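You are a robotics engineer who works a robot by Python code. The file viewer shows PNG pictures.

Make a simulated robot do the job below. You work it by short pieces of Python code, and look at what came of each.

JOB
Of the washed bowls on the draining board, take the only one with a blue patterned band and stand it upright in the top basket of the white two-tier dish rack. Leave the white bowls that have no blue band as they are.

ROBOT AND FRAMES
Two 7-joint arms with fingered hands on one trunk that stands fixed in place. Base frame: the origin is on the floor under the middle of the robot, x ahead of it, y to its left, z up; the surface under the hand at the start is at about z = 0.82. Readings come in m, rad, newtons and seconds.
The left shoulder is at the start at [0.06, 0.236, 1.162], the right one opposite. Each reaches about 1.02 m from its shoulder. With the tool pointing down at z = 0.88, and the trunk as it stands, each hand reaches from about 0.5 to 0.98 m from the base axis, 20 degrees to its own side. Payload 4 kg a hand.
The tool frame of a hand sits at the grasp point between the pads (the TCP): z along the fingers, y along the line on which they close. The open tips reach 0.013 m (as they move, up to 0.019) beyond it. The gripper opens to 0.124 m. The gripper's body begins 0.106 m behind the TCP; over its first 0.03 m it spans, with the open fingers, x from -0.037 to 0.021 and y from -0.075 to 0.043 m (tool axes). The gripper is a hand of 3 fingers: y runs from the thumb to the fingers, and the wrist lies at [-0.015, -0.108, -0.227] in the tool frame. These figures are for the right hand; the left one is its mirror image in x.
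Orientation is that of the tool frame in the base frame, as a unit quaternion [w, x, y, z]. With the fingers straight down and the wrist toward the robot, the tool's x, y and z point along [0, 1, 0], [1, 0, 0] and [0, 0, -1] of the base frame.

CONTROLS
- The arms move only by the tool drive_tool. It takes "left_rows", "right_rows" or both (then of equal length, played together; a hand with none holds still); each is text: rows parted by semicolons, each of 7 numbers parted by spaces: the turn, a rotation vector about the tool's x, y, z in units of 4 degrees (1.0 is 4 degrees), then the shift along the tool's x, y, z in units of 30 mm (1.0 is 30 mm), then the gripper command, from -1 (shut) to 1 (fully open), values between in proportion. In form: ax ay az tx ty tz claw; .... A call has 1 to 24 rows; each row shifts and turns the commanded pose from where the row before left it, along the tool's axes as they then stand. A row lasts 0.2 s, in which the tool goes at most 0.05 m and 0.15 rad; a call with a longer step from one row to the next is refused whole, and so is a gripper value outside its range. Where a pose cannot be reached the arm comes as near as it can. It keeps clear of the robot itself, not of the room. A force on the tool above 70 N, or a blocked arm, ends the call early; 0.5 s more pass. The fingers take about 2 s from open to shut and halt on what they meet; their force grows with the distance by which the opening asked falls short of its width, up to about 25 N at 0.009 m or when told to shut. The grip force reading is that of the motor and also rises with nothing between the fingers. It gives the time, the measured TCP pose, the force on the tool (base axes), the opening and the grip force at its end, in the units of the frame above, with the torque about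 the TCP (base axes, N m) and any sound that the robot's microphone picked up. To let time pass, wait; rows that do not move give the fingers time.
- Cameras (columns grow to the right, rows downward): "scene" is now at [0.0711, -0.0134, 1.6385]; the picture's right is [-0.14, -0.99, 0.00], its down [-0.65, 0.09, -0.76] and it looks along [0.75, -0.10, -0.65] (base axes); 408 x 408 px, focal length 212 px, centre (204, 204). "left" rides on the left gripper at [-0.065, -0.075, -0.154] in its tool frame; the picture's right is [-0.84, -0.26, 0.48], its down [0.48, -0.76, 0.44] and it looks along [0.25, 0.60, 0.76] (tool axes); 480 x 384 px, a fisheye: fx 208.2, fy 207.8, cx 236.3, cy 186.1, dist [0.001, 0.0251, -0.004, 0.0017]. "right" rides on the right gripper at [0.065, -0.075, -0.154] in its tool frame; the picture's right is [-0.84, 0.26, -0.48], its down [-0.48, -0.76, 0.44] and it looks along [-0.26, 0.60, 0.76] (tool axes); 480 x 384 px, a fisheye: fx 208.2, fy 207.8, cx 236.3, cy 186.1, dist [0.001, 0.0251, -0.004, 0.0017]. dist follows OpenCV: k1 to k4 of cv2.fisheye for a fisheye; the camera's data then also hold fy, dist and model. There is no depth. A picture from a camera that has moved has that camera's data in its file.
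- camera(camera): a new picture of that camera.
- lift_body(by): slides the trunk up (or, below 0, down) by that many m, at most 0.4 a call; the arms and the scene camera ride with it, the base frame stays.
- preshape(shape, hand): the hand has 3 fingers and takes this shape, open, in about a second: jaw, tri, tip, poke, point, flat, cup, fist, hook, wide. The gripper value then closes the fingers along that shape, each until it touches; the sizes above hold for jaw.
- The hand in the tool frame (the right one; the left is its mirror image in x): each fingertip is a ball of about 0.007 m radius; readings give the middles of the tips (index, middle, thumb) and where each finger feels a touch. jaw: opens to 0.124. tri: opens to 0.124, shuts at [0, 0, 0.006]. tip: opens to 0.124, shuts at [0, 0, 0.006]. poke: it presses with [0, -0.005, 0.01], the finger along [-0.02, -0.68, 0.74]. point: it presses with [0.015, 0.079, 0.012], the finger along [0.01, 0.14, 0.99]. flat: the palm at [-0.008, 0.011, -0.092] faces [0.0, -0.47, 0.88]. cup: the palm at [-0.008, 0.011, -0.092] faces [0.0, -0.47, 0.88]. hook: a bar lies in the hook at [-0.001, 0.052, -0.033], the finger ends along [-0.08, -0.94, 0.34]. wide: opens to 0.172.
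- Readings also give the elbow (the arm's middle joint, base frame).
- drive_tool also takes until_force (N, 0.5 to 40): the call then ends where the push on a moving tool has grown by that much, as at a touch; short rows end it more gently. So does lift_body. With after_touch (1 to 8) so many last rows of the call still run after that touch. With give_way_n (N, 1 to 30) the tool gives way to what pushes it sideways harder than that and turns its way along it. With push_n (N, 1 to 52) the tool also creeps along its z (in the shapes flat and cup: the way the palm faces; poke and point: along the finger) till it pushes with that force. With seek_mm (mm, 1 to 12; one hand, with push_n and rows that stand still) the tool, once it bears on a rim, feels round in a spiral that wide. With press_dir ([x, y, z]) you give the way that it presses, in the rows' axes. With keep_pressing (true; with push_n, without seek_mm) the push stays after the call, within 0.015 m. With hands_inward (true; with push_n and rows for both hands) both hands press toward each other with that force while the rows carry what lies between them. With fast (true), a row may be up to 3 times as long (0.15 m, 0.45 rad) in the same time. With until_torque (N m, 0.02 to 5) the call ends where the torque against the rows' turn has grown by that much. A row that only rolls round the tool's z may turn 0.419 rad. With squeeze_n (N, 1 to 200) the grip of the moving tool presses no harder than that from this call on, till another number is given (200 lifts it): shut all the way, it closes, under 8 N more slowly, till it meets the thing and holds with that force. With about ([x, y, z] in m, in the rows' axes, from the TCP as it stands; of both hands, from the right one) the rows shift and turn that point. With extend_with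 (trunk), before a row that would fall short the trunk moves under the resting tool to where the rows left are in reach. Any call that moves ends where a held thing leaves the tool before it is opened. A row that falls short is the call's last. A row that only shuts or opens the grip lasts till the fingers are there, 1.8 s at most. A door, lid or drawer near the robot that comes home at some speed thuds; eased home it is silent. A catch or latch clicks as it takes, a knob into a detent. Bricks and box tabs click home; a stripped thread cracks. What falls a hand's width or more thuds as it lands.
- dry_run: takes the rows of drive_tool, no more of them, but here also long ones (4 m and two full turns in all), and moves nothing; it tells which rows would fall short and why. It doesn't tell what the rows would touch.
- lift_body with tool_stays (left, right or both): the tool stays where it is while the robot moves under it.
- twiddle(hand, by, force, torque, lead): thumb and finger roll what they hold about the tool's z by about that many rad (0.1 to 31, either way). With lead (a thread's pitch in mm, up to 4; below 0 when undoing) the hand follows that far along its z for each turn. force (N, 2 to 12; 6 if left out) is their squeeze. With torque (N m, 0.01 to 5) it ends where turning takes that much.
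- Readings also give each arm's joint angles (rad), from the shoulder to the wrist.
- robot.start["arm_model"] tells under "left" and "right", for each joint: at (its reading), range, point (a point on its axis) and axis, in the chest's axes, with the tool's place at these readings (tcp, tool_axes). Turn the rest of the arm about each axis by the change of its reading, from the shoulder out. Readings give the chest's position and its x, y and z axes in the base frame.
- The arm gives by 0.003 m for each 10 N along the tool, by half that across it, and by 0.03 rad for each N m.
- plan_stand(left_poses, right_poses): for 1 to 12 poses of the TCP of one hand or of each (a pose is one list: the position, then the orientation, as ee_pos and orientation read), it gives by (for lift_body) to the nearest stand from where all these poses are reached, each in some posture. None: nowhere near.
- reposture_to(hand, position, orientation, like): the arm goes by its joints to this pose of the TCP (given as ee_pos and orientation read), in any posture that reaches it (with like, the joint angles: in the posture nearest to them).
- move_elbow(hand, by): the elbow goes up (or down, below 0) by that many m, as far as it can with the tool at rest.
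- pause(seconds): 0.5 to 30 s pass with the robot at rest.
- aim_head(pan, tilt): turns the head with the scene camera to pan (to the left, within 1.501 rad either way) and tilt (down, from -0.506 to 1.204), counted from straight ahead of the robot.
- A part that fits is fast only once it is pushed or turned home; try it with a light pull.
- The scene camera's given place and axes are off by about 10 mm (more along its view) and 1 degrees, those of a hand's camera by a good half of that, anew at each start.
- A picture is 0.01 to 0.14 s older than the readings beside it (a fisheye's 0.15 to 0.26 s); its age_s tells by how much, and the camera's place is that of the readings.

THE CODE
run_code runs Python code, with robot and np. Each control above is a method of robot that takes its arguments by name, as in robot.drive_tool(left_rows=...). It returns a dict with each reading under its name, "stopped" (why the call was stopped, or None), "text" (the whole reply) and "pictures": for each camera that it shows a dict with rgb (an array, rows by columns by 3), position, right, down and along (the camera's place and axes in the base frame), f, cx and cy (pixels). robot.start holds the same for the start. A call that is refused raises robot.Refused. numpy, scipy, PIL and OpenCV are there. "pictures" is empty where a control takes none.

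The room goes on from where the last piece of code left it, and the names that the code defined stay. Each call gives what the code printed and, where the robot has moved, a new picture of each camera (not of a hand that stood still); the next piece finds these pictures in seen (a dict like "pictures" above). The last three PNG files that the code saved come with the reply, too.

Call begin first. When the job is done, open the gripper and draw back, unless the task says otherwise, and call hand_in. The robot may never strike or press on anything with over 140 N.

Request:
begin()

```text
The code runs in /workdir/runs/start0.
time: 0.0
left_ee_pos: [0.527, 0.2168, 1.3502]
left_orientation: [0.0, 0.707, 0.707, 0.0]
left_ft_force: [0.2, -0.2, 0.5]
left_ft_torque: [0.01, -0.03, -0.01]
left_opening: 0.1236
left_gripper_force: 0.0
left_shape: jaw
left_fingertips: [[-0.0083, 0.0693, 0.0049], [0.0092, 0.0684, 0.0052], [-0.0007, -0.0687, 0.0022]]
left_joint angles: [-0.295, -0.066, 0.089, 1.77, -0.606, 0.986, 0.49]
left_elbow: [0.0706, 0.3661, 1.5363]
right_ee_pos: [0.5644, -0.1489, 1.3901]
right_orientation: [-0.001, 0.707, 0.707, -0.001]
right_ft_force: [0.2, 0.2, -0.3]
right_ft_torque: [0.0, -0.03, 0.03]
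right_opening: 0.1238
right_gripper_force: 0.1
right_shape: jaw
right_fingertips: [[0.0075, 0.0689, 0.0048], [-0.0095, 0.0685, 0.0054], [0.0004, -0.069, 0.0021]]
right_joint angles: [-0.38, 0.106, 0.148, 1.539, -0.66, 1.121, 0.586]
right_elbow: [0.1342, -0.3381, 1.5448]
trunk travel left (down, up): [-0.525, 0.065]
chest position: [0.0014, 0.0004, 1.162]
chest axes: [[1.0, -0.0002, -0.0012], [0.0002, 1.0, -0.0001], [0.0012, 0.0001, 1.0]]
head pan, tilt: [-0.138, 0.712]
at 0 s; pictures: scene, right, left
```

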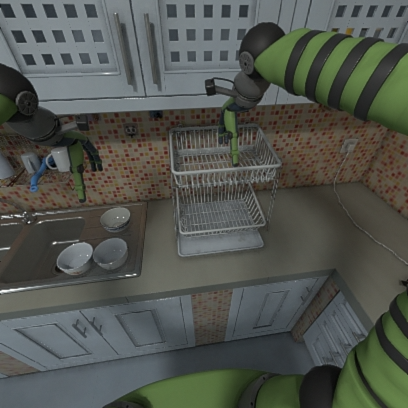

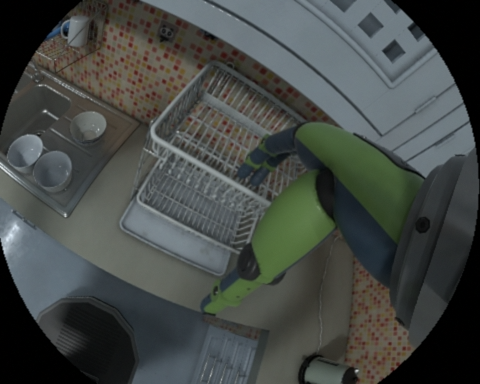

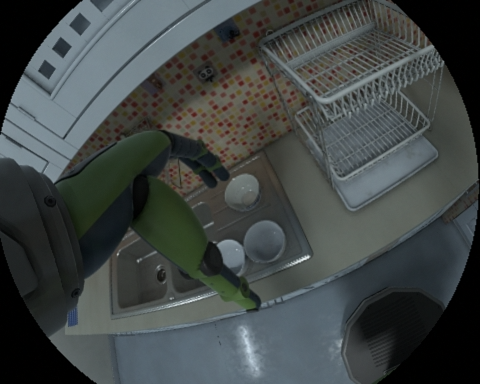

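```python
from PIL import Image
import cv2, json
S=robot.start
print(S.keys())
for k,p in S['pictures'].items():
    print(k,{a:(b if a!='rgb' else b.shape) for a,b in p.items()})
print(S['arm_model'])
def crop(p,box,s,name):
    im=Image.fromarray(p['rgb']).crop(box)
    im=im.resize((int(im.width*s),int(im.height*s)),Image.BICUBIC); im.save(name)
crop(S['pictures']['scene'],(30,180,170,300),7,'a.png')
crop(S['pictures']['scene'],(150,100,300,270),6,'b.png')
crop(S['pictures']['left'],(190,150,320,290),7,'c.png')
```

```text
dict_keys(['stopped', 'text', 'time', 'left_ee_pos', 'left_orientation', 'left_ft_force', 'left_ft_torque', 'left_opening', 'left_gripper_force', 'left_shape', 'left_fingertips', 'left_joint angles', 'left_elbow', 'right_ee_pos', 'right_orientation', 'right_ft_force', 'right_ft_torque', 'right_opening', 'right_gripper_force', 'right_shape', 'right_fingertips', 'right_joint angles', 'right_elbow', 'trunk travel left (down, up)', 'chest position', 'chest axes', 'head pan, tilt', 'pictures', 'arm_model'])
scene {'position': array([ 0.0711, -0.0134,  1.6385]), 'right': array([-1.368e-01, -9.906e-01,  3.000e-04]), 'down': array([-0.6483,  0.0893, -0.7562]), 'along': array([ 0.749 , -0.1037, -0.6544]), 'f': 211.5, 'cx': 204.0, 'cy': 204.0, 'age_s': 0.027, 'rgb': (408, 408, 3)}
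right {'position': array([ 0.4916, -0.0837,  1.543 ]), 'right': array([ 0.2561, -0.8374,  0.4829]), 'down': array([-0.7615, -0.4824, -0.4327]), 'along': array([ 0.5953, -0.257 , -0.7613]), 'f': 208.2, 'cx': 236.3, 'cy': 186.1, 'fy': 207.8, 'dist': array([ 0.001 ,  0.0251, -0.004 ,  0.0017]), 'model': 'fisheye', 'age_s': 0.2, 'rgb': (384, 480, 3)}
left {'position': array([0.4511, 0.1521, 1.5036]), 'right': array([-0.2569, -0.8374, -0.4825]), 'down': array([-0.7597,  0.4836, -0.4347]), 'along': array([ 0.5973,  0.2549, -0.7604]), 'f': 208.2, 'cx': 236.3, 'cy': 186.1, 'fy': 207.8, 'dist': array([ 0.001 ,  0.0251, -0.004 ,  0.0017]), 'model': 'fisheye', 'age_s': 0.229, 'rgb': (384, 480, 3)}
{'left': {'at': [-0.29479, -0.06615, 0.08954, 1.76959, -0.60545, 0.98681, 0.49096], 'range': [[-2.25147, 2.25147], [-1.46608, 2.05949], [-2.56563, 2.56563], [0.03491, 2.56563], [-2.86234, 2.86234], [-2.00713, 2.00713], [-3.00197, 3.00197]], 'point': [[0.0588, 0.1764, -0.1613], [0.0586, 0.2354, 0.0004], [0.0509, 0.2784, 0.1114], [0.0693, 0.3656, 0.3779], [0.1833, 0.3302, 0.4157], [0.4155, 0.2307, 0.4166], [0.4577, 0.2307, 0.3608]], 'axis': [[-0.0012, 0.3428, 0.9394], [0.2909, 0.8989, -0.3276], [0.0643, -0.36, -0.9307], [0.3751, 0.873, -0.3118], [-0.9193, 0.3937, -0.0036], [0.3765, 0.8817, 0.2844], [-0.6029, 0.0001, 0.7978]], 'slides': [False, False, False, False, False, False, False], 'tcp': [0.5234, 0.2156, 0.19], 'tool_axes': [[0.0003, 1.0, 0.0001], [1.0, -0.0003, 0.0014], [0.0014, 0.0001, -1.0]]}, 'right': {'at': [-0.38013, 0.10664, 0.14923, 1.53886, -0.65991, 1.1205, 0.58695], 'range': [[-2.25147, 2.25147], [-1.46608, 2.05949], [-2.56563, 2.56563], [0.03491, 2.56563], [-2.86234, 2.86234], [-2.00713, 2.00713], [-3.00197, 3.00197]], 'point': [[0.0588, -0.1767, -0.1613], [0.0586, -0.2358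, 0.0003], [0.0702, -0.272, 0.1134], [0.1311, -0.3367, 0.38], [0.2361, -0.29, 0.4296], [0.4535, -0.1641, 0.4561], [0.4957, -0.1641, 0.4003]], 'axis': [[0.0012, 0.343, -0.9393], [-0.3715, 0.8723, 0.3181], [0.0976, -0.304, 0.9477], [-0.5045, 0.8057, 0.3104], [0.8606, 0.4984, 0.105], [-0.4416, 0.8328, -0.3339], [0.6031, 0.0, -0.7977]], 'slides': [False, False, False, False, False, False, False], 'tcp': [0.5614, -0.149, 0.2296], 'tool_axes': [[0.0001, 1.0, 0.0001], [1.0, -0.0001, 0.0016], [0.0016, 0.0001, -1.0]]}}
at 0 s; pictures: a.png, b.png, c.png
```

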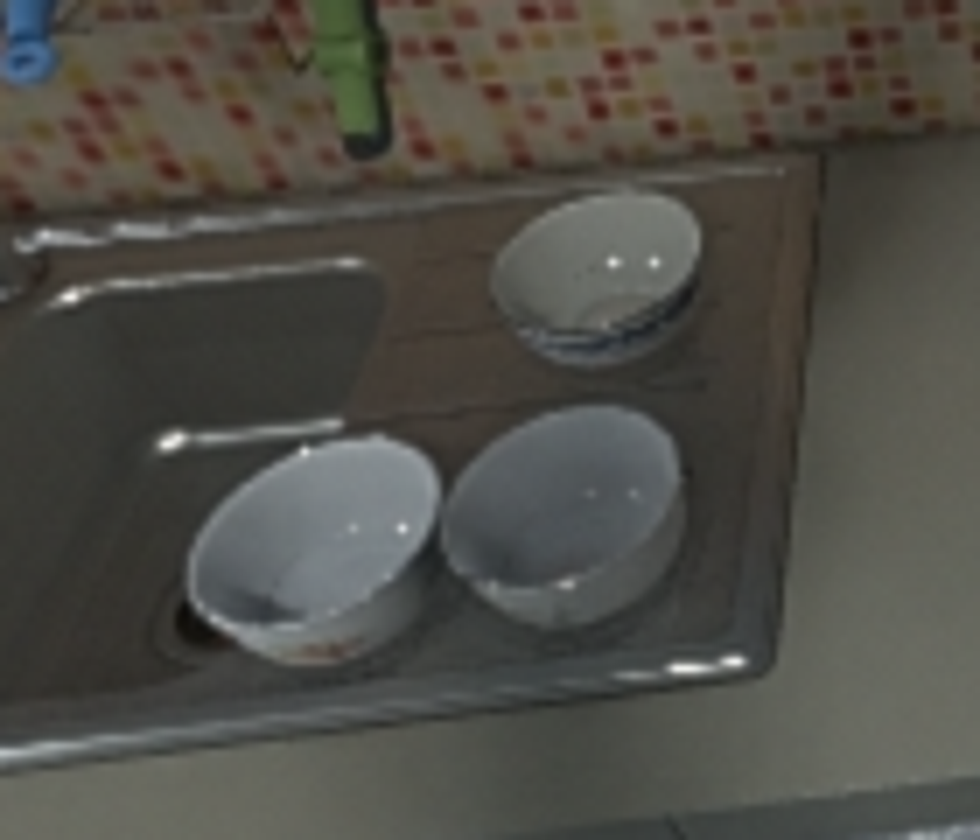

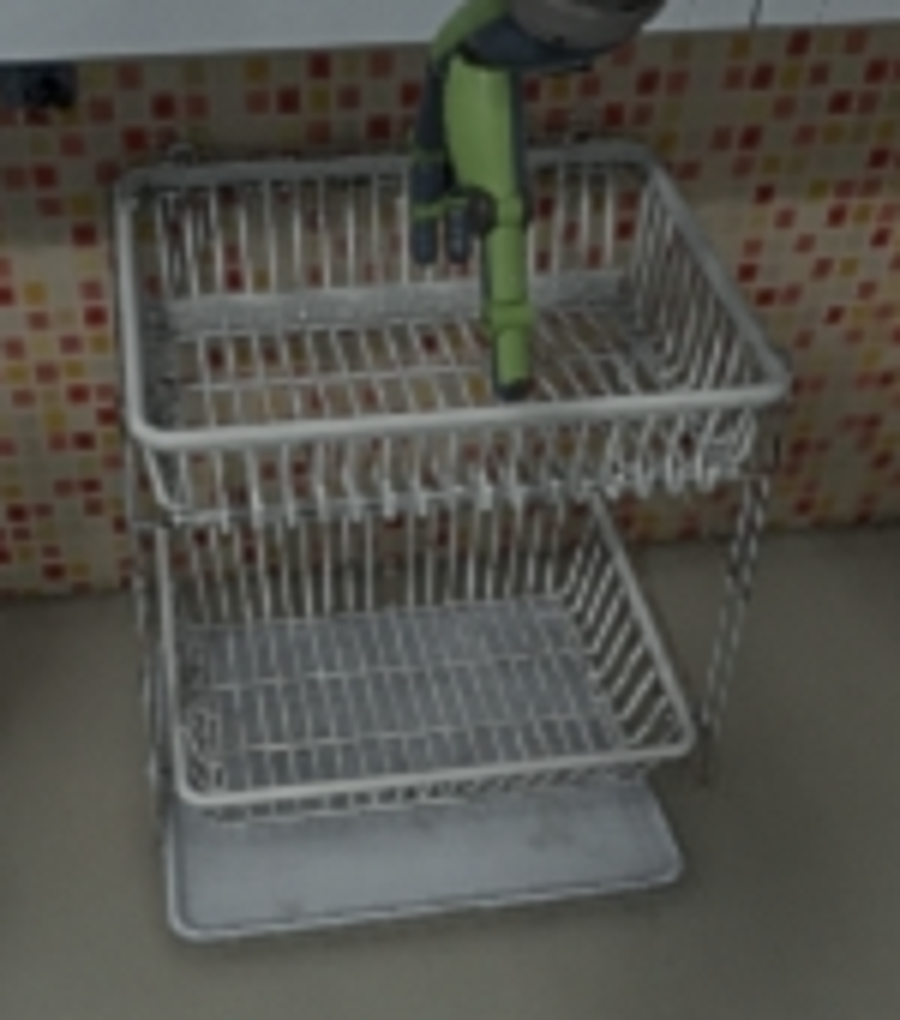

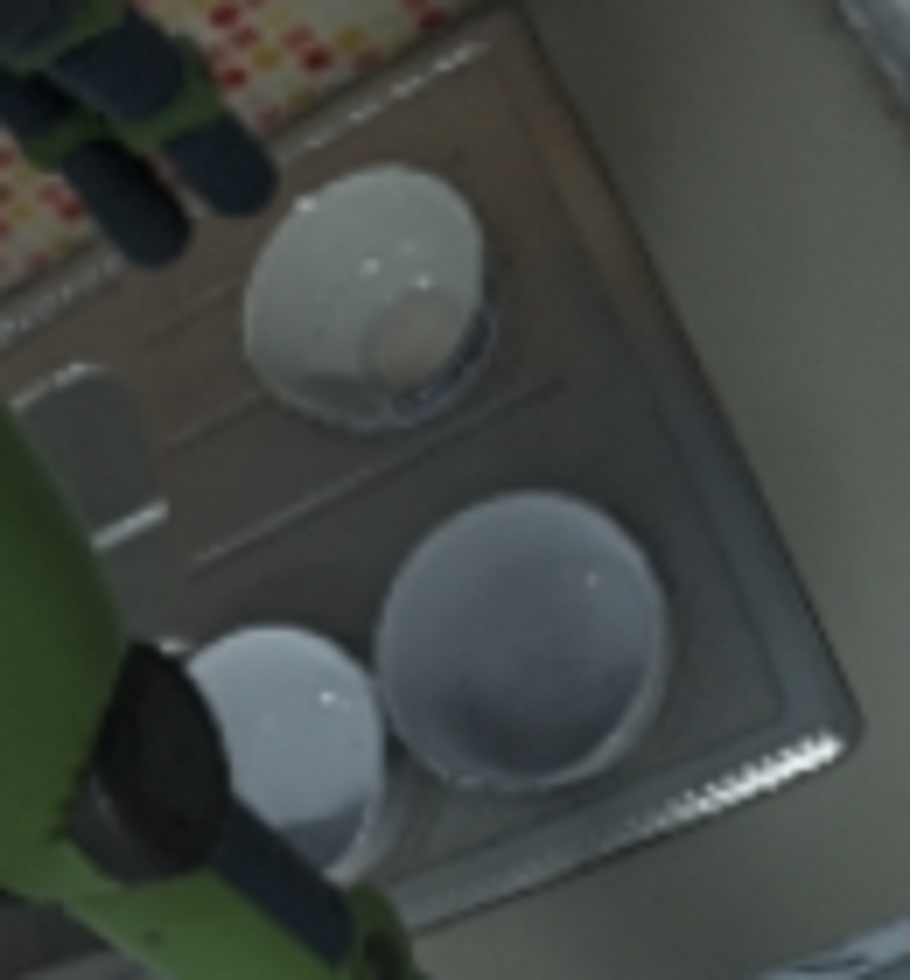

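```python
from scipy.spatial.transform import Rotation as Rot
from scipy.optimize import least_squares
np.set_printoptions(precision=4,suppress=True)
def ray(p,u,v):
    if p.get('model')=='fisheye':
        x=(u-p['cx'])/p['f']; y=(v-p['cy'])/p['fy']; td=np.hypot(x,y); k=p['dist']; t=td
        for i in range(20):
            f=t*(1+k[0]*t**2+k[1]*t**4+k[2]*t**6+k[3]*t**8)-td
            t-=f/(1+3*k[0]*t**2+5*k[1]*t**4+7*k[2]*t**6+9*k[3]*t**8)
        s=np.sin(t)/max(td,1e-9); d=np.array([x*s,y*s,np.cos(t)])
    else:
        d=np.array([(u-p['cx'])/p['f'],(v-p['cy'])/p['f'],1])
    w=d[0]*p['right']+d[1]*p['down']+d[2]*p['along']
    return np.array(p['position']),w/np.linalg.norm(w)
def proj(p,X):
    X=np.atleast_2d(X)-p['position']; x=X@p['right']; y=X@p['down']; z=X@p['along']
    if p.get('model')=='fisheye':
        r=np.hypot(x,y); t=np.arctan2(r,z); k=p['dist']
        td=t*(1+k[0]*t**2+k[1]*t**4+k[2]*t**6+k[3]*t**8)
        return np.c_[p['cx']+p['f']*td*x/r,p['cy']+p['fy']*td*y/r]
    return np.c_[p['cx']+p['f']*x/z,p['cy']+p['f']*y/z]
def onz(p,u,v,z):
    o,d=ray(p,u,v); return o+d*(z-o[2])/d[2]
def tri(*obs):
    A=np.zeros((3,3)); b=np.zeros(3)
    for p,u,v in obs:
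        o,d=ray(p,u,v); M=np.eye(3)-np.outer(d,d); A+=M; b+=M@o
    X=np.linalg.solve(A,b)
    return X,[np.round(proj(p,X)[0]-[u,v],1) for p,u,v in obs]
P0=S['pictures']; sc,L,R=P0['scene'],P0['left'],P0['right']
def up(p,name,s=2.5,g=0.75):
    a=(255*(p['rgb']/255.)**g).astype(np.uint8)
    Image.fromarray(a).resize((int(a.shape[1]*s),int(a.shape[0]*s)),Image.BICUBIC).save(name)
up(sc,'a.png',3);up(L,'b.png',3);up(R,'c.png',3)
print('bowl',tri((sc,115.2,217.5),(L,242,191),(R,88,126)))
```

```text
bowl (array([0.9129, 0.3438, 0.8674]), [array([-1.6, -0.2]), array([ 1.5, -0.2]), array([0.6, 0.1])])
at 0 s; pictures: a.png, b.png, c.png
```

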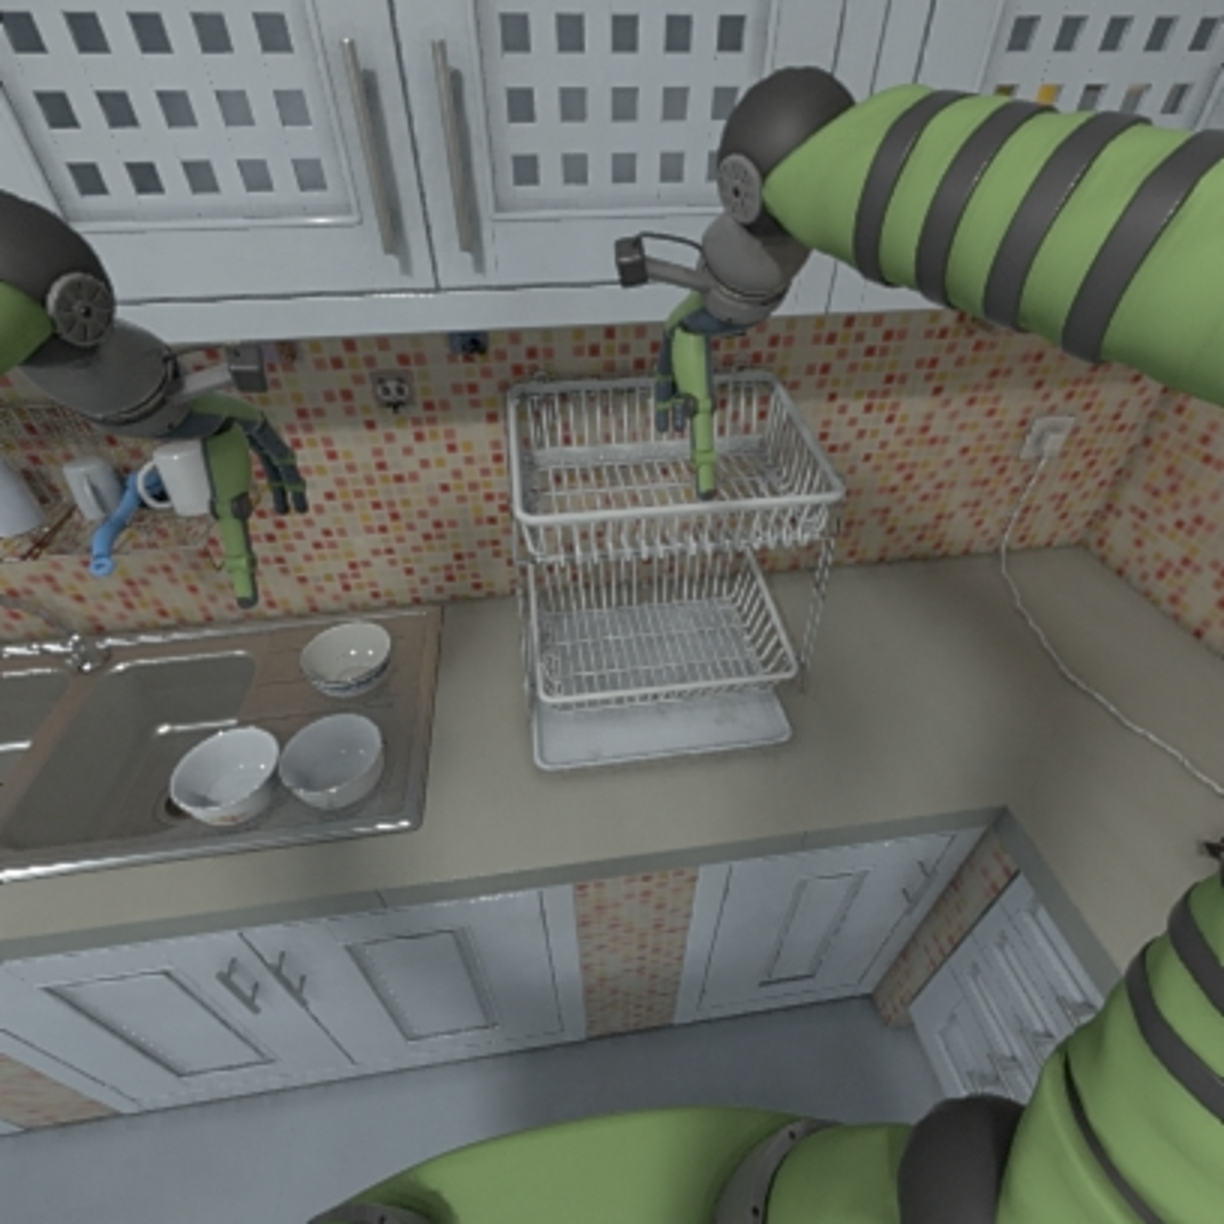

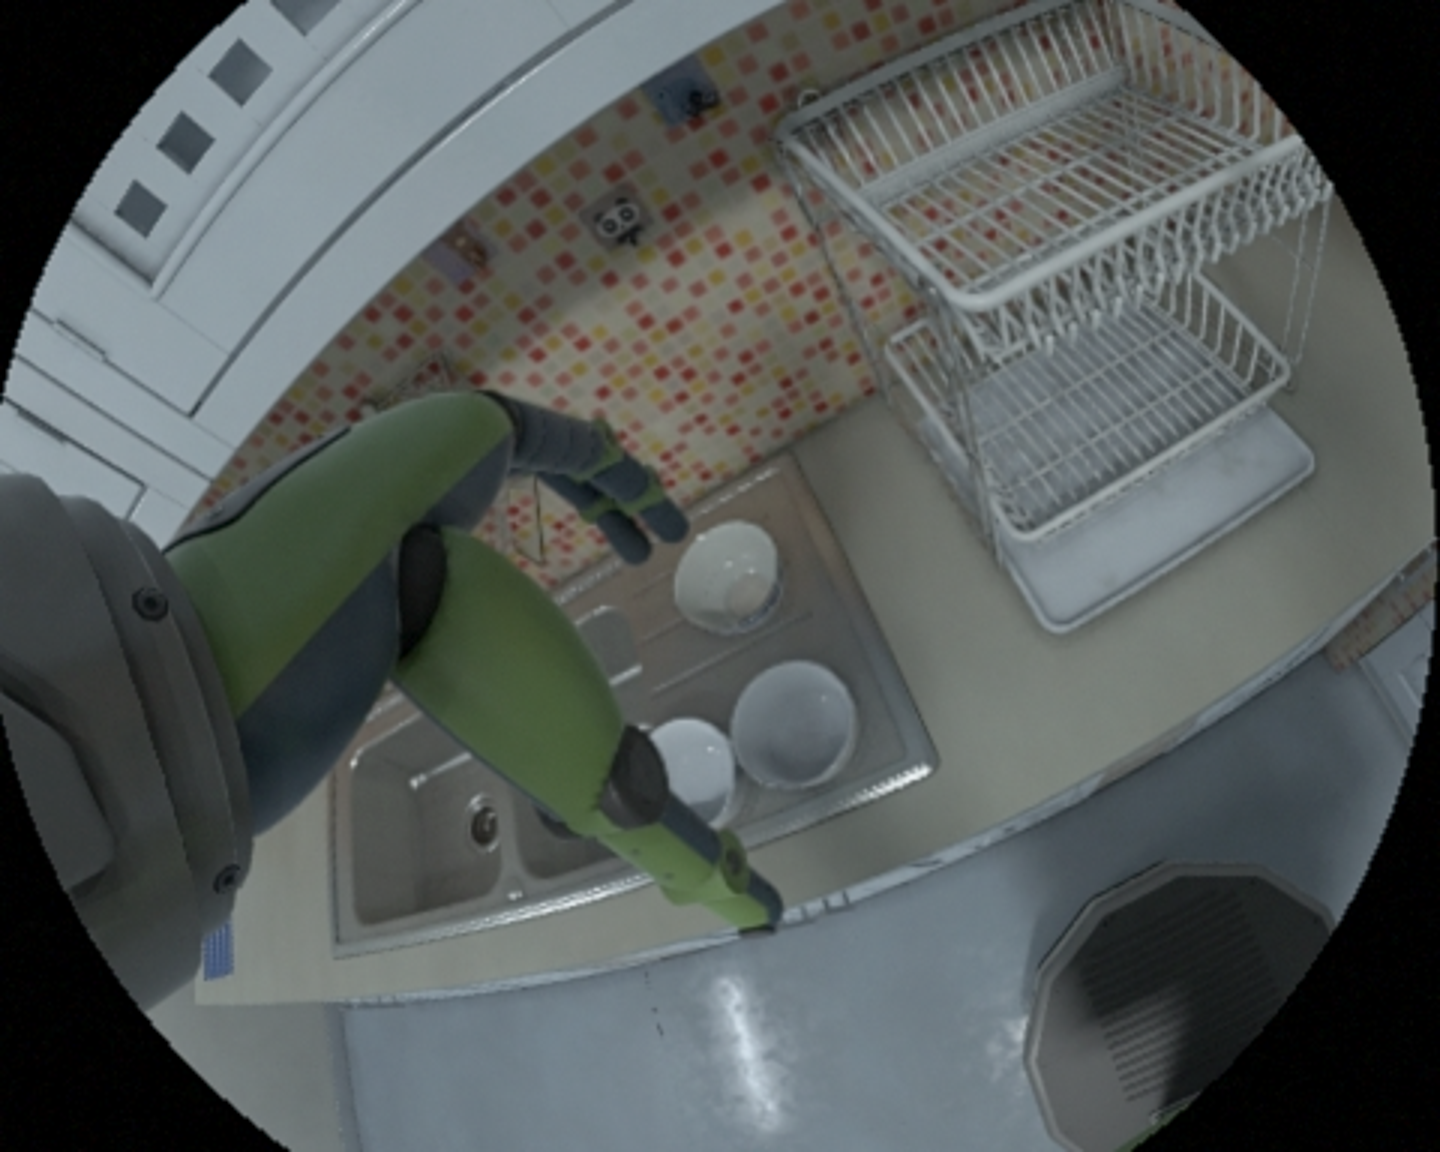

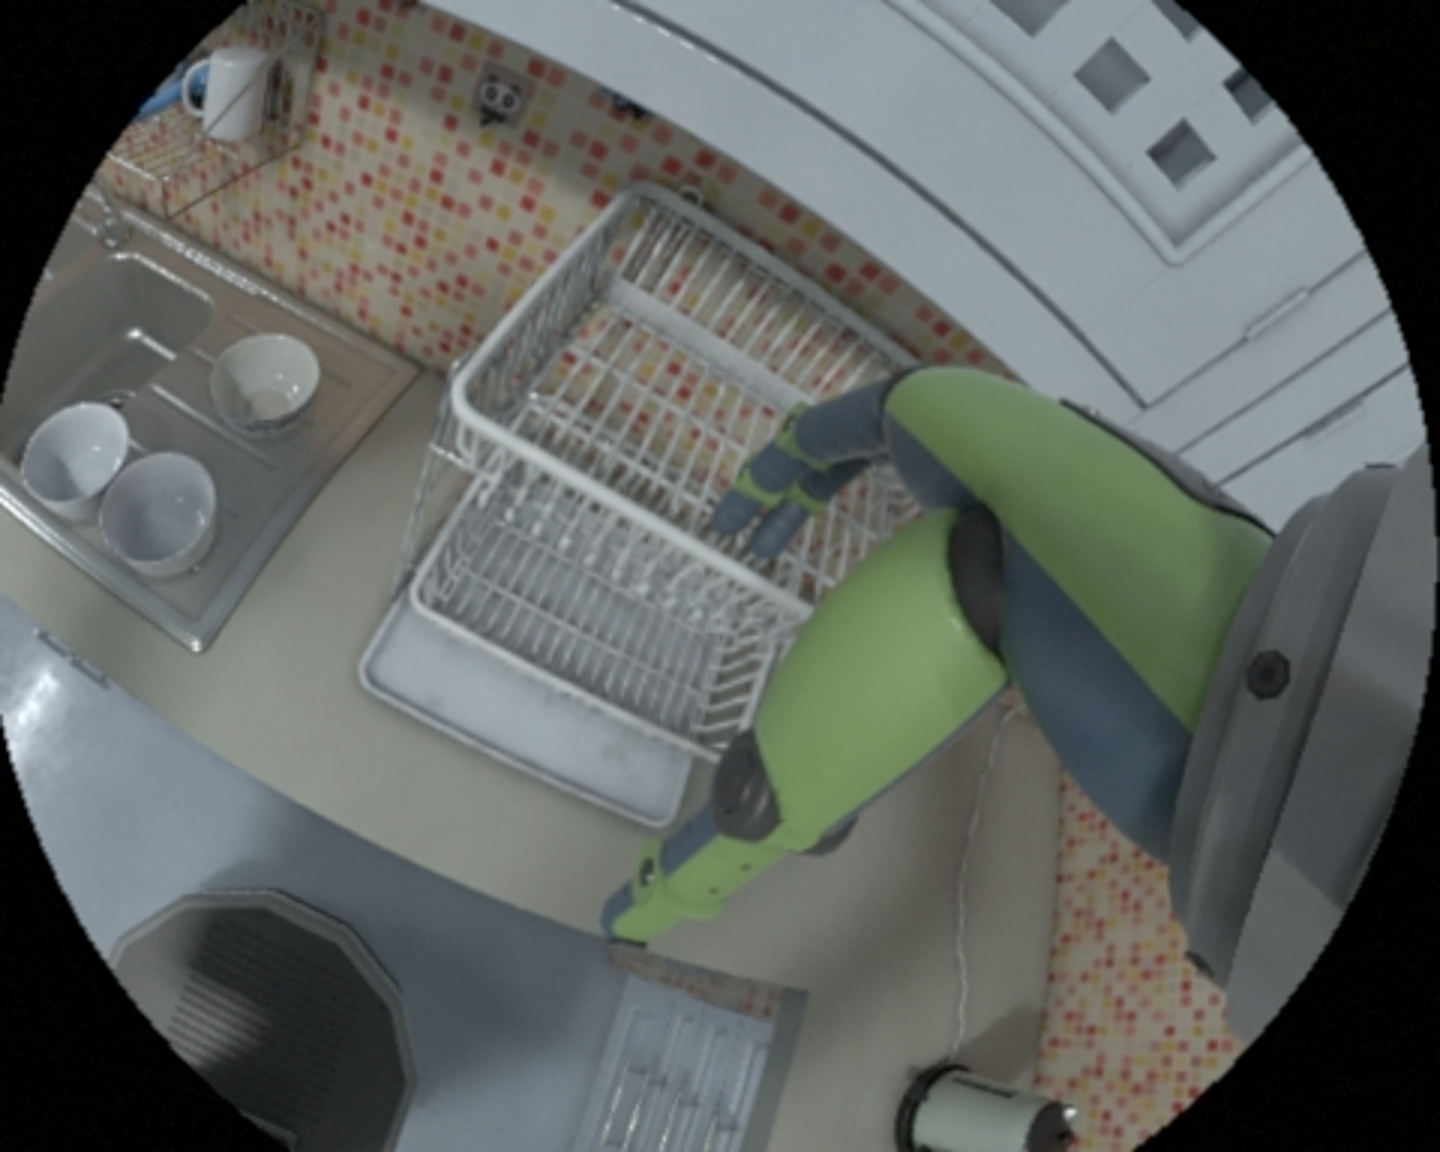

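```python
def T3(name,*obs,s=3):
    X,r=tri(*[(p,u/s,v/s) for p,u,v in obs]); print(name,X,r); return X
T3('top FL',(sc,522,518),(L,968,302),(R,458,402))
T3('top BL',(sc,513,392),(L,785,130),(R,638,190))
T3('top BR',(sc,770,374),(L,1120,-5))
T3('top FR',(sc,841,492),(L,1315,140))
T3('panda',(sc,393,388),(L,617,217),(R,500,97))
T3('tray FL',(sc,540,768),(L,1055,631),(R,361,678))
T3('tray FR',(sc,790,738),(L,1314,465),(R,665,826))
T3('sink FR',(sc,418,827),(L,937,768),(R,198,652))
T3('sink BR',(sc,442,606),(L,790,450),(R,421,370))
T3('low FL',(sc,546,701),(L,1027,537),(R,415,602))
T3('floor BL',(sc,535,465),(L,875,207),(R,612,300))
T3('floor BR',(sc,765,450),(L,1125,85))
T3('door corner',(sc,836,283),(R,1146,406))
T3('white1',(sc,332,755),(L,792,722),(R,158,508))
T3('white2',(sc,225,768),(R,75,455))
T3('mug',(sc,178,450),(R,238,55))
for u,v in [(130,345),(400,331),(620,322),(900,311)]:
    o,d=ray(sc,u/3,v/3)
    print('pelmet',[ (o+d*(x-o[0])/d[0]) for x in (0.7,0.75,0.8)])
for p,u,v in [(L,600,130),(L,400,270),(L,780,5),(R,430,3),(R,700,145),(R,950,315)]:
    o,d=ray(p,u/3,v/3)
    print('pelmet h',[ (o+d*(x-o[0])/d[0]) for x in (0.7,0.75,0.8)])
```

```text
top FL [0.7722 0.0099 1.1983] [array([-1.1,  0.1]), array([ 1.1, -0. ]), array([ 1.3, -0. ])]
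top BL [1.0856 0.0103 1.2451] [array([-0.8, -1.3]), array([0.8, 0.8]), array([0.4, 1.2])]
top BR [ 1.0226 -0.395   1.2638] [array([-0.1,  1.4]), array([-0.6, -1.8])]
top FR [ 0.8011 -0.4366  1.1685] [array([-1.2,  3.4]), array([-0.1, -5. ])]
panda [1.1265 0.2066 1.2462] [array([-1.8, -1.3]), array([1.8, 0.1]), array([0.5, 1.1])]
tray FL [0.6632 0.0215 0.8106] [array([-1. ,  0.9]), array([ 1.2, -1.2]), array([ 0. , -0.5])]
tray FR [ 0.6578 -0.3814  0.8192] [array([-0.1,  1. ]), array([ 0.7, -1.7]), array([-0.9, -0.6])]
sink FR [0.5878 0.2049 0.8105] [array([-2.4,  0.8]), array([ 2.3, -1.6]), array([ 0.4, -0.2])]
sink BR [1.1275 0.2074 0.7779] [array([-1.1, -0.3]), array([ 0.4, -0.1]), array([0.6, 0.7])]
low FL [0.7608 0.0025 0.8562] [array([-0.7,  0.4]), array([ 0.5, -0.7]), array([0.3, 0.2])]
floor BL [ 1.0304 -0.0235  1.1433] [array([ 1.1, -1.3]), array([-0.9,  0.8]), array([-1.4,  1.1])]
floor BR [ 1.0652 -0.4254  1.1206] [array([ 0.1, -0.4]), array([0.2, 0.5])]
door corner [ 0.8858 -0.4024  1.4463] [array([-0.1, -4.1]), array([-3.5,  4.5])]
white1 [0.6877 0.3251 0.8731] [array([-2.4,  0. ]), array([ 2.3, -0.6]), array([ 0.8, -0. ])]
white2 [0.6723 0.4547 0.8906] [array([-0.6, -0.4]), array([0.4, 0.8])]
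mug [1.0252 0.5088 1.2103] [array([-1. , -1.8]), array([-0.3,  2.4])]
pelmet [array([0.7   , 0.3281, 1.4506]), array([0.75  , 0.3552, 1.4356]), array([0.8   , 0.3824, 1.4207])]
pelmet [array([0.7   , 0.0957, 1.4527]), array([0.75  , 0.1044, 1.4379]), array([0.8   , 0.1131, 1.4232])]
pelmet [array([ 0.7   , -0.108 ,  1.4524]), array([ 0.75  , -0.1155,  1.4376]), array([ 0.8   , -0.1231,  1.4228])]
pelmet [array([ 0.7   , -0.3901,  1.4516]), array([ 0.75  , -0.4201,  1.4367]), array([ 0.8   , -0.45  ,  1.4219])]
pelmet h [array([0.7   , 0.1583, 1.4448]), array([0.75  , 0.1595, 1.433 ]), array([0.8   , 0.1607, 1.4212])]
pelmet h [array([0.7   , 0.2549, 1.4517]), array([0.75  , 0.2755, 1.4412]), array([0.8   , 0.2962, 1.4308])]
pelmet h [array([0.7   , 0.0749, 1.451 ]), array([0.75  , 0.0594, 1.4404]), array([0.8   , 0.0438, 1.4298])]
pelmet h [array([0.7   , 0.0523, 1.4687]), array([0.75  , 0.0849, 1.4509]), array([0.8   , 0.1175, 1.4331])]
pelmet h [array([ 0.7   , -0.0606,  1.4665]), array([ 0.75  , -0.055 ,  1.4482]), array([ 0.8   , -0.0495,  1.4298])]
pelmet h [array([ 0.7   , -0.1656,  1.4692]), array([ 0.75  , -0.1853,  1.4515]), array([ 0.8   , -0.2049,  1.4338])]
at 0 s; pictures: none, as the robot has not moved
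```

```python
ST={'r':S}
def q2R(q): return Rot.from_quat([q[1],q[2],q[3],q[0]]).as_matrix()
def R2q(M):
    q=Rot.from_matrix(M).as_quat(); return [q[3],q[0],q[1],q[2]]
def pose(h='left'):
    r=ST['r']; return np.array(r[h+'_ee_pos']),q2R(r[h+'_orientation'])
R0=np.array([[0,1,0],[1,0,0],[0,0,-1.]])
def ori(pitch=0,yaw=0,roll=0):
    # pitch: fingers tilt forward; yaw about base z; roll about tool z
    return Rot.from_euler('z',yaw,degrees=True).as_matrix()@Rot.from_euler('y',-pitch,degrees=True).as_matrix()@R0@Rot.from_euler('z',roll,degrees=True).as_matrix()
GR={'left':1.0,'right':1.0}
def mkrows(p0,M0,ways,g,step=0.03,astep=0.1):
    rows=[]
    for p1,M1 in ways:
        p1=np.array(p1,float)
        rv=Rot.from_matrix(M0.T@M1).as_rotvec()
        n=max(1,int(np.ceil(max(np.linalg.norm(p1-p0)/step,np.linalg.norm(rv)/astep))))
        for i in range(n):
            Mi=M0@Rot.from_rotvec(rv*i/n).as_matrix()
            t=Mi.T@((p1-p0)/n)/0.03; a=np.degrees(rv/n)/4
            rows.append(' '.join('%.4f'%x for x in [*a,*t,g]))
        p0,M0=p1,M1
    return rows
def show(r,h='left'):
    print('t',r['time'],'stopped',r['stopped'],'pos',r[h+'_ee_pos'],'q',r[h+'_orientation'],'F',r[h+'_ft_force'],'T',r[h+'_ft_torque'],'open',r[h+'_opening'],'gf',r[h+'_gripper_force'],'elbow',r[h+'_elbow'],'chest',r['chest position'])
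    ex=[l for l in r['text'].split('\n') if not any(l.startswith(k) for k in ('time','left_ee','left_ori','left_ft','left_open','left_gripper','left_shape','left_fingertips','left_joint','left_elbow','right_','trunk travel','chest','head pan'))]
    if ex: print('  ',ex)
def go(p,M=None,h='left',g=None,step=0.03,astep=0.1,ways=None,**kw):
    p0,M0=pose(h)
    if g is not None: GR[h]=g
    if ways is None: ways=[(p,M0 if M is None else M)]
    rows=mkrows(p0,M0,ways,GR[h],step,astep)
    for i in range(0,len(rows),24):
        r=robot.drive_tool(**{h+'_rows':'; '.join(rows[i:i+24])},**kw); ST['r']=r
        if r['stopped']: break
    show(r,h); return r
def dry(ways,h='left',step=0.06,astep=0.25):
    p0,M0=pose(h); rows=mkrows(p0,M0,ways,GR[h],step,astep)
    r=robot.dry_run(**{h+'_rows':'; '.join(rows)}); print(len(rows),r['text']); return r
VIEWS=[]
def snap(c='left'):
    r=robot.camera(camera=c); p=r['pictures'][c]; p['cam']=c; VIEWS.append(p); print('view',len(VIEWS)-1,c); return p
for c in ('scene','left','right'):
    P0[c]['cam']=c; VIEWS.append(P0[c])
dry([((0.60,0.22,1.2),ori(0)),((0.70,0.36,1.08),ori(0))])
go((0.60,0.22,1.2),ori(0)); snap()
go((0.70,0.36,1.08),ori(0)); p=snap(); up(p,'a.png',3)
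```

```text
7 every row is in reach
left fingertips at the last pose, as now bent (base frame): [[0.767, 0.351, 1.076], [0.767, 0.368, 1.076], [0.629, 0.359, 1.079]]
t 2.6 stopped None pos [0.5987, 0.2193, 1.2018] q [0.0, 0.707, 0.707, 0.0] F [-0.4, -0.6, -0.9] T [0.0, 0.0, 0.03] open 0.1236 gf 0.1 elbow [0.1522, 0.3489, 1.5319] chest [0.0017, 0.0003, 1.162]
   ["left joints allow a turn about the tool's z of: [2.793, -2.793]"]
view 3 left
t 4.8 stopped None pos [0.6989, 0.3604, 1.0785] q [0.0, 0.707, 0.707, -0.002] F [-0.7, 0.6, -0.4] T [0.0, 0.01, 0.0] open 0.1236 gf 0.1 elbow [0.2598, 0.3865, 1.4776] chest [0.0029, -0.0005, 1.163]
   ["left joints allow a turn about the tool's z of: [2.269, -2.793]"]
view 4 left
at 5 s; pictures: scene, left, a.png
```

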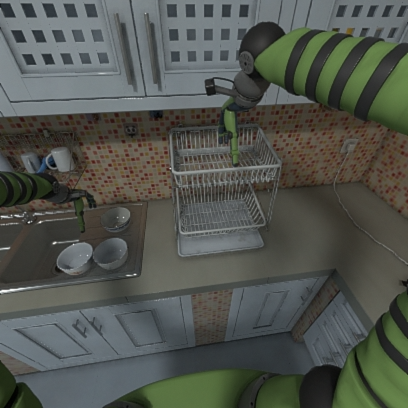

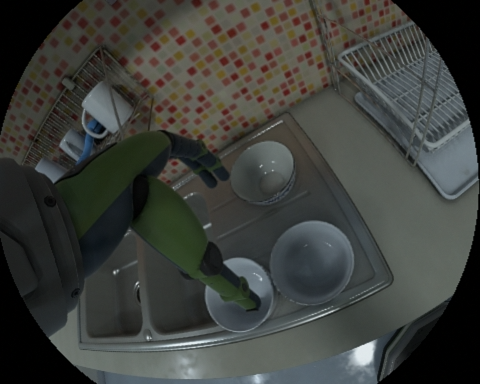

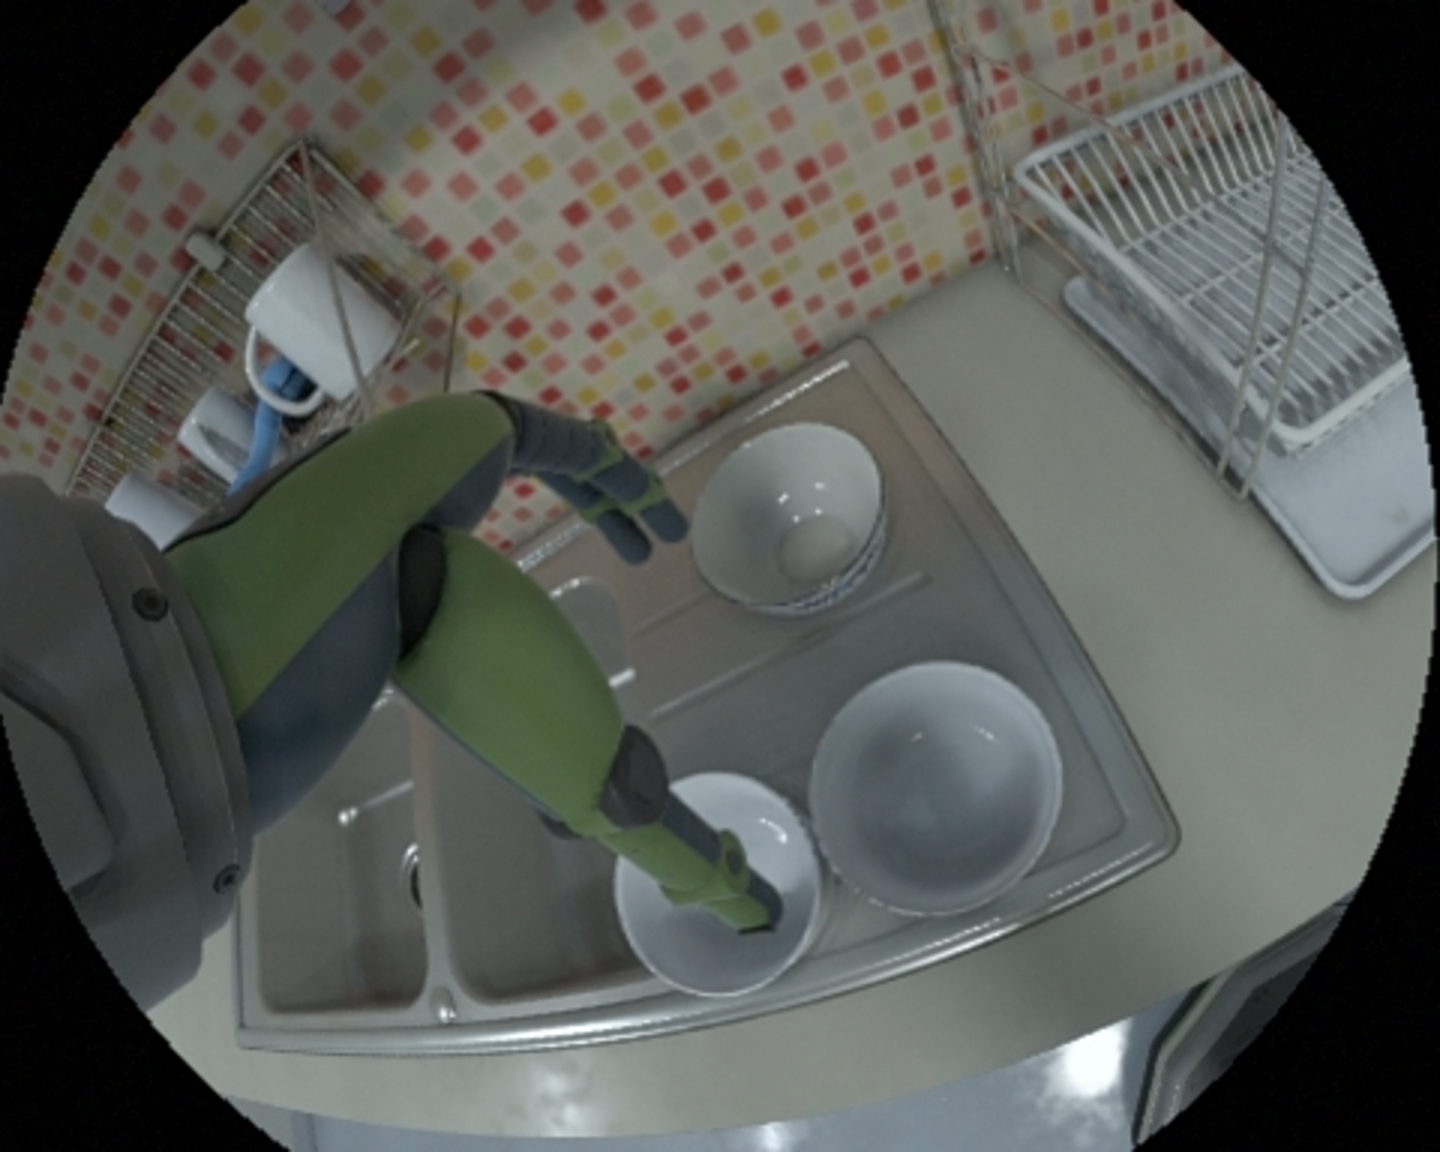

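```python
go((0.82,0.37,1.0),ori(0)); p=snap(); up(p,'a.png',3)
go((0.72,0.28,1.0),ori(30,yaw=25)); p=snap(); up(p,'b.png',3)
go((0.56,0.30,0.97),ori(35,yaw=20)); p=snap(); up(p,'c.png',3)
```

```text
t 6.5 stopped None pos [0.8195, 0.3697, 1.0017] q [-0.001, 0.707, 0.707, -0.001] F [0.5, -0.8, -0.8] T [0.03, 0.0, 0.0] open 0.1236 gf 0.0 elbow [0.3617, 0.3808, 1.3742] chest [0.0032, -0.0005, 1.163]
   ["left joints allow a turn about the tool's z of: [1.047, -1.745]"]
view 5 left
t 9.3 stopped None pos [0.7206, 0.2806, 0.9985] q [0.141, 0.519, 0.813, 0.222] F [0.2, 0.0, 0.2] T [0.0, 0.0, 0.01] open 0.1236 gf 0.0 elbow [0.3114, 0.0113, 1.3771] chest [0.0013, -0.0005, 1.162]
   ["left joints allow a turn about the tool's z of: [6.283, -3.316]"]
view 6 left
t 11.1 stopped None pos [0.5619, 0.2978, 0.9683] q [0.172, 0.547, 0.782, 0.246] F [0.0, -0.7, 0.0] T [0.01, -0.02, -0.01] open 0.1236 gf 0.0 elbow [0.2976, -0.0013, 1.3765] chest [0.0032, -0.0005, 1.1621]
   ["left joints allow a turn about the tool's z of: [5.236, -1.047]"]
view 7 left
at 11 s; pictures: scene, left, a.png, b.png, c.png
```

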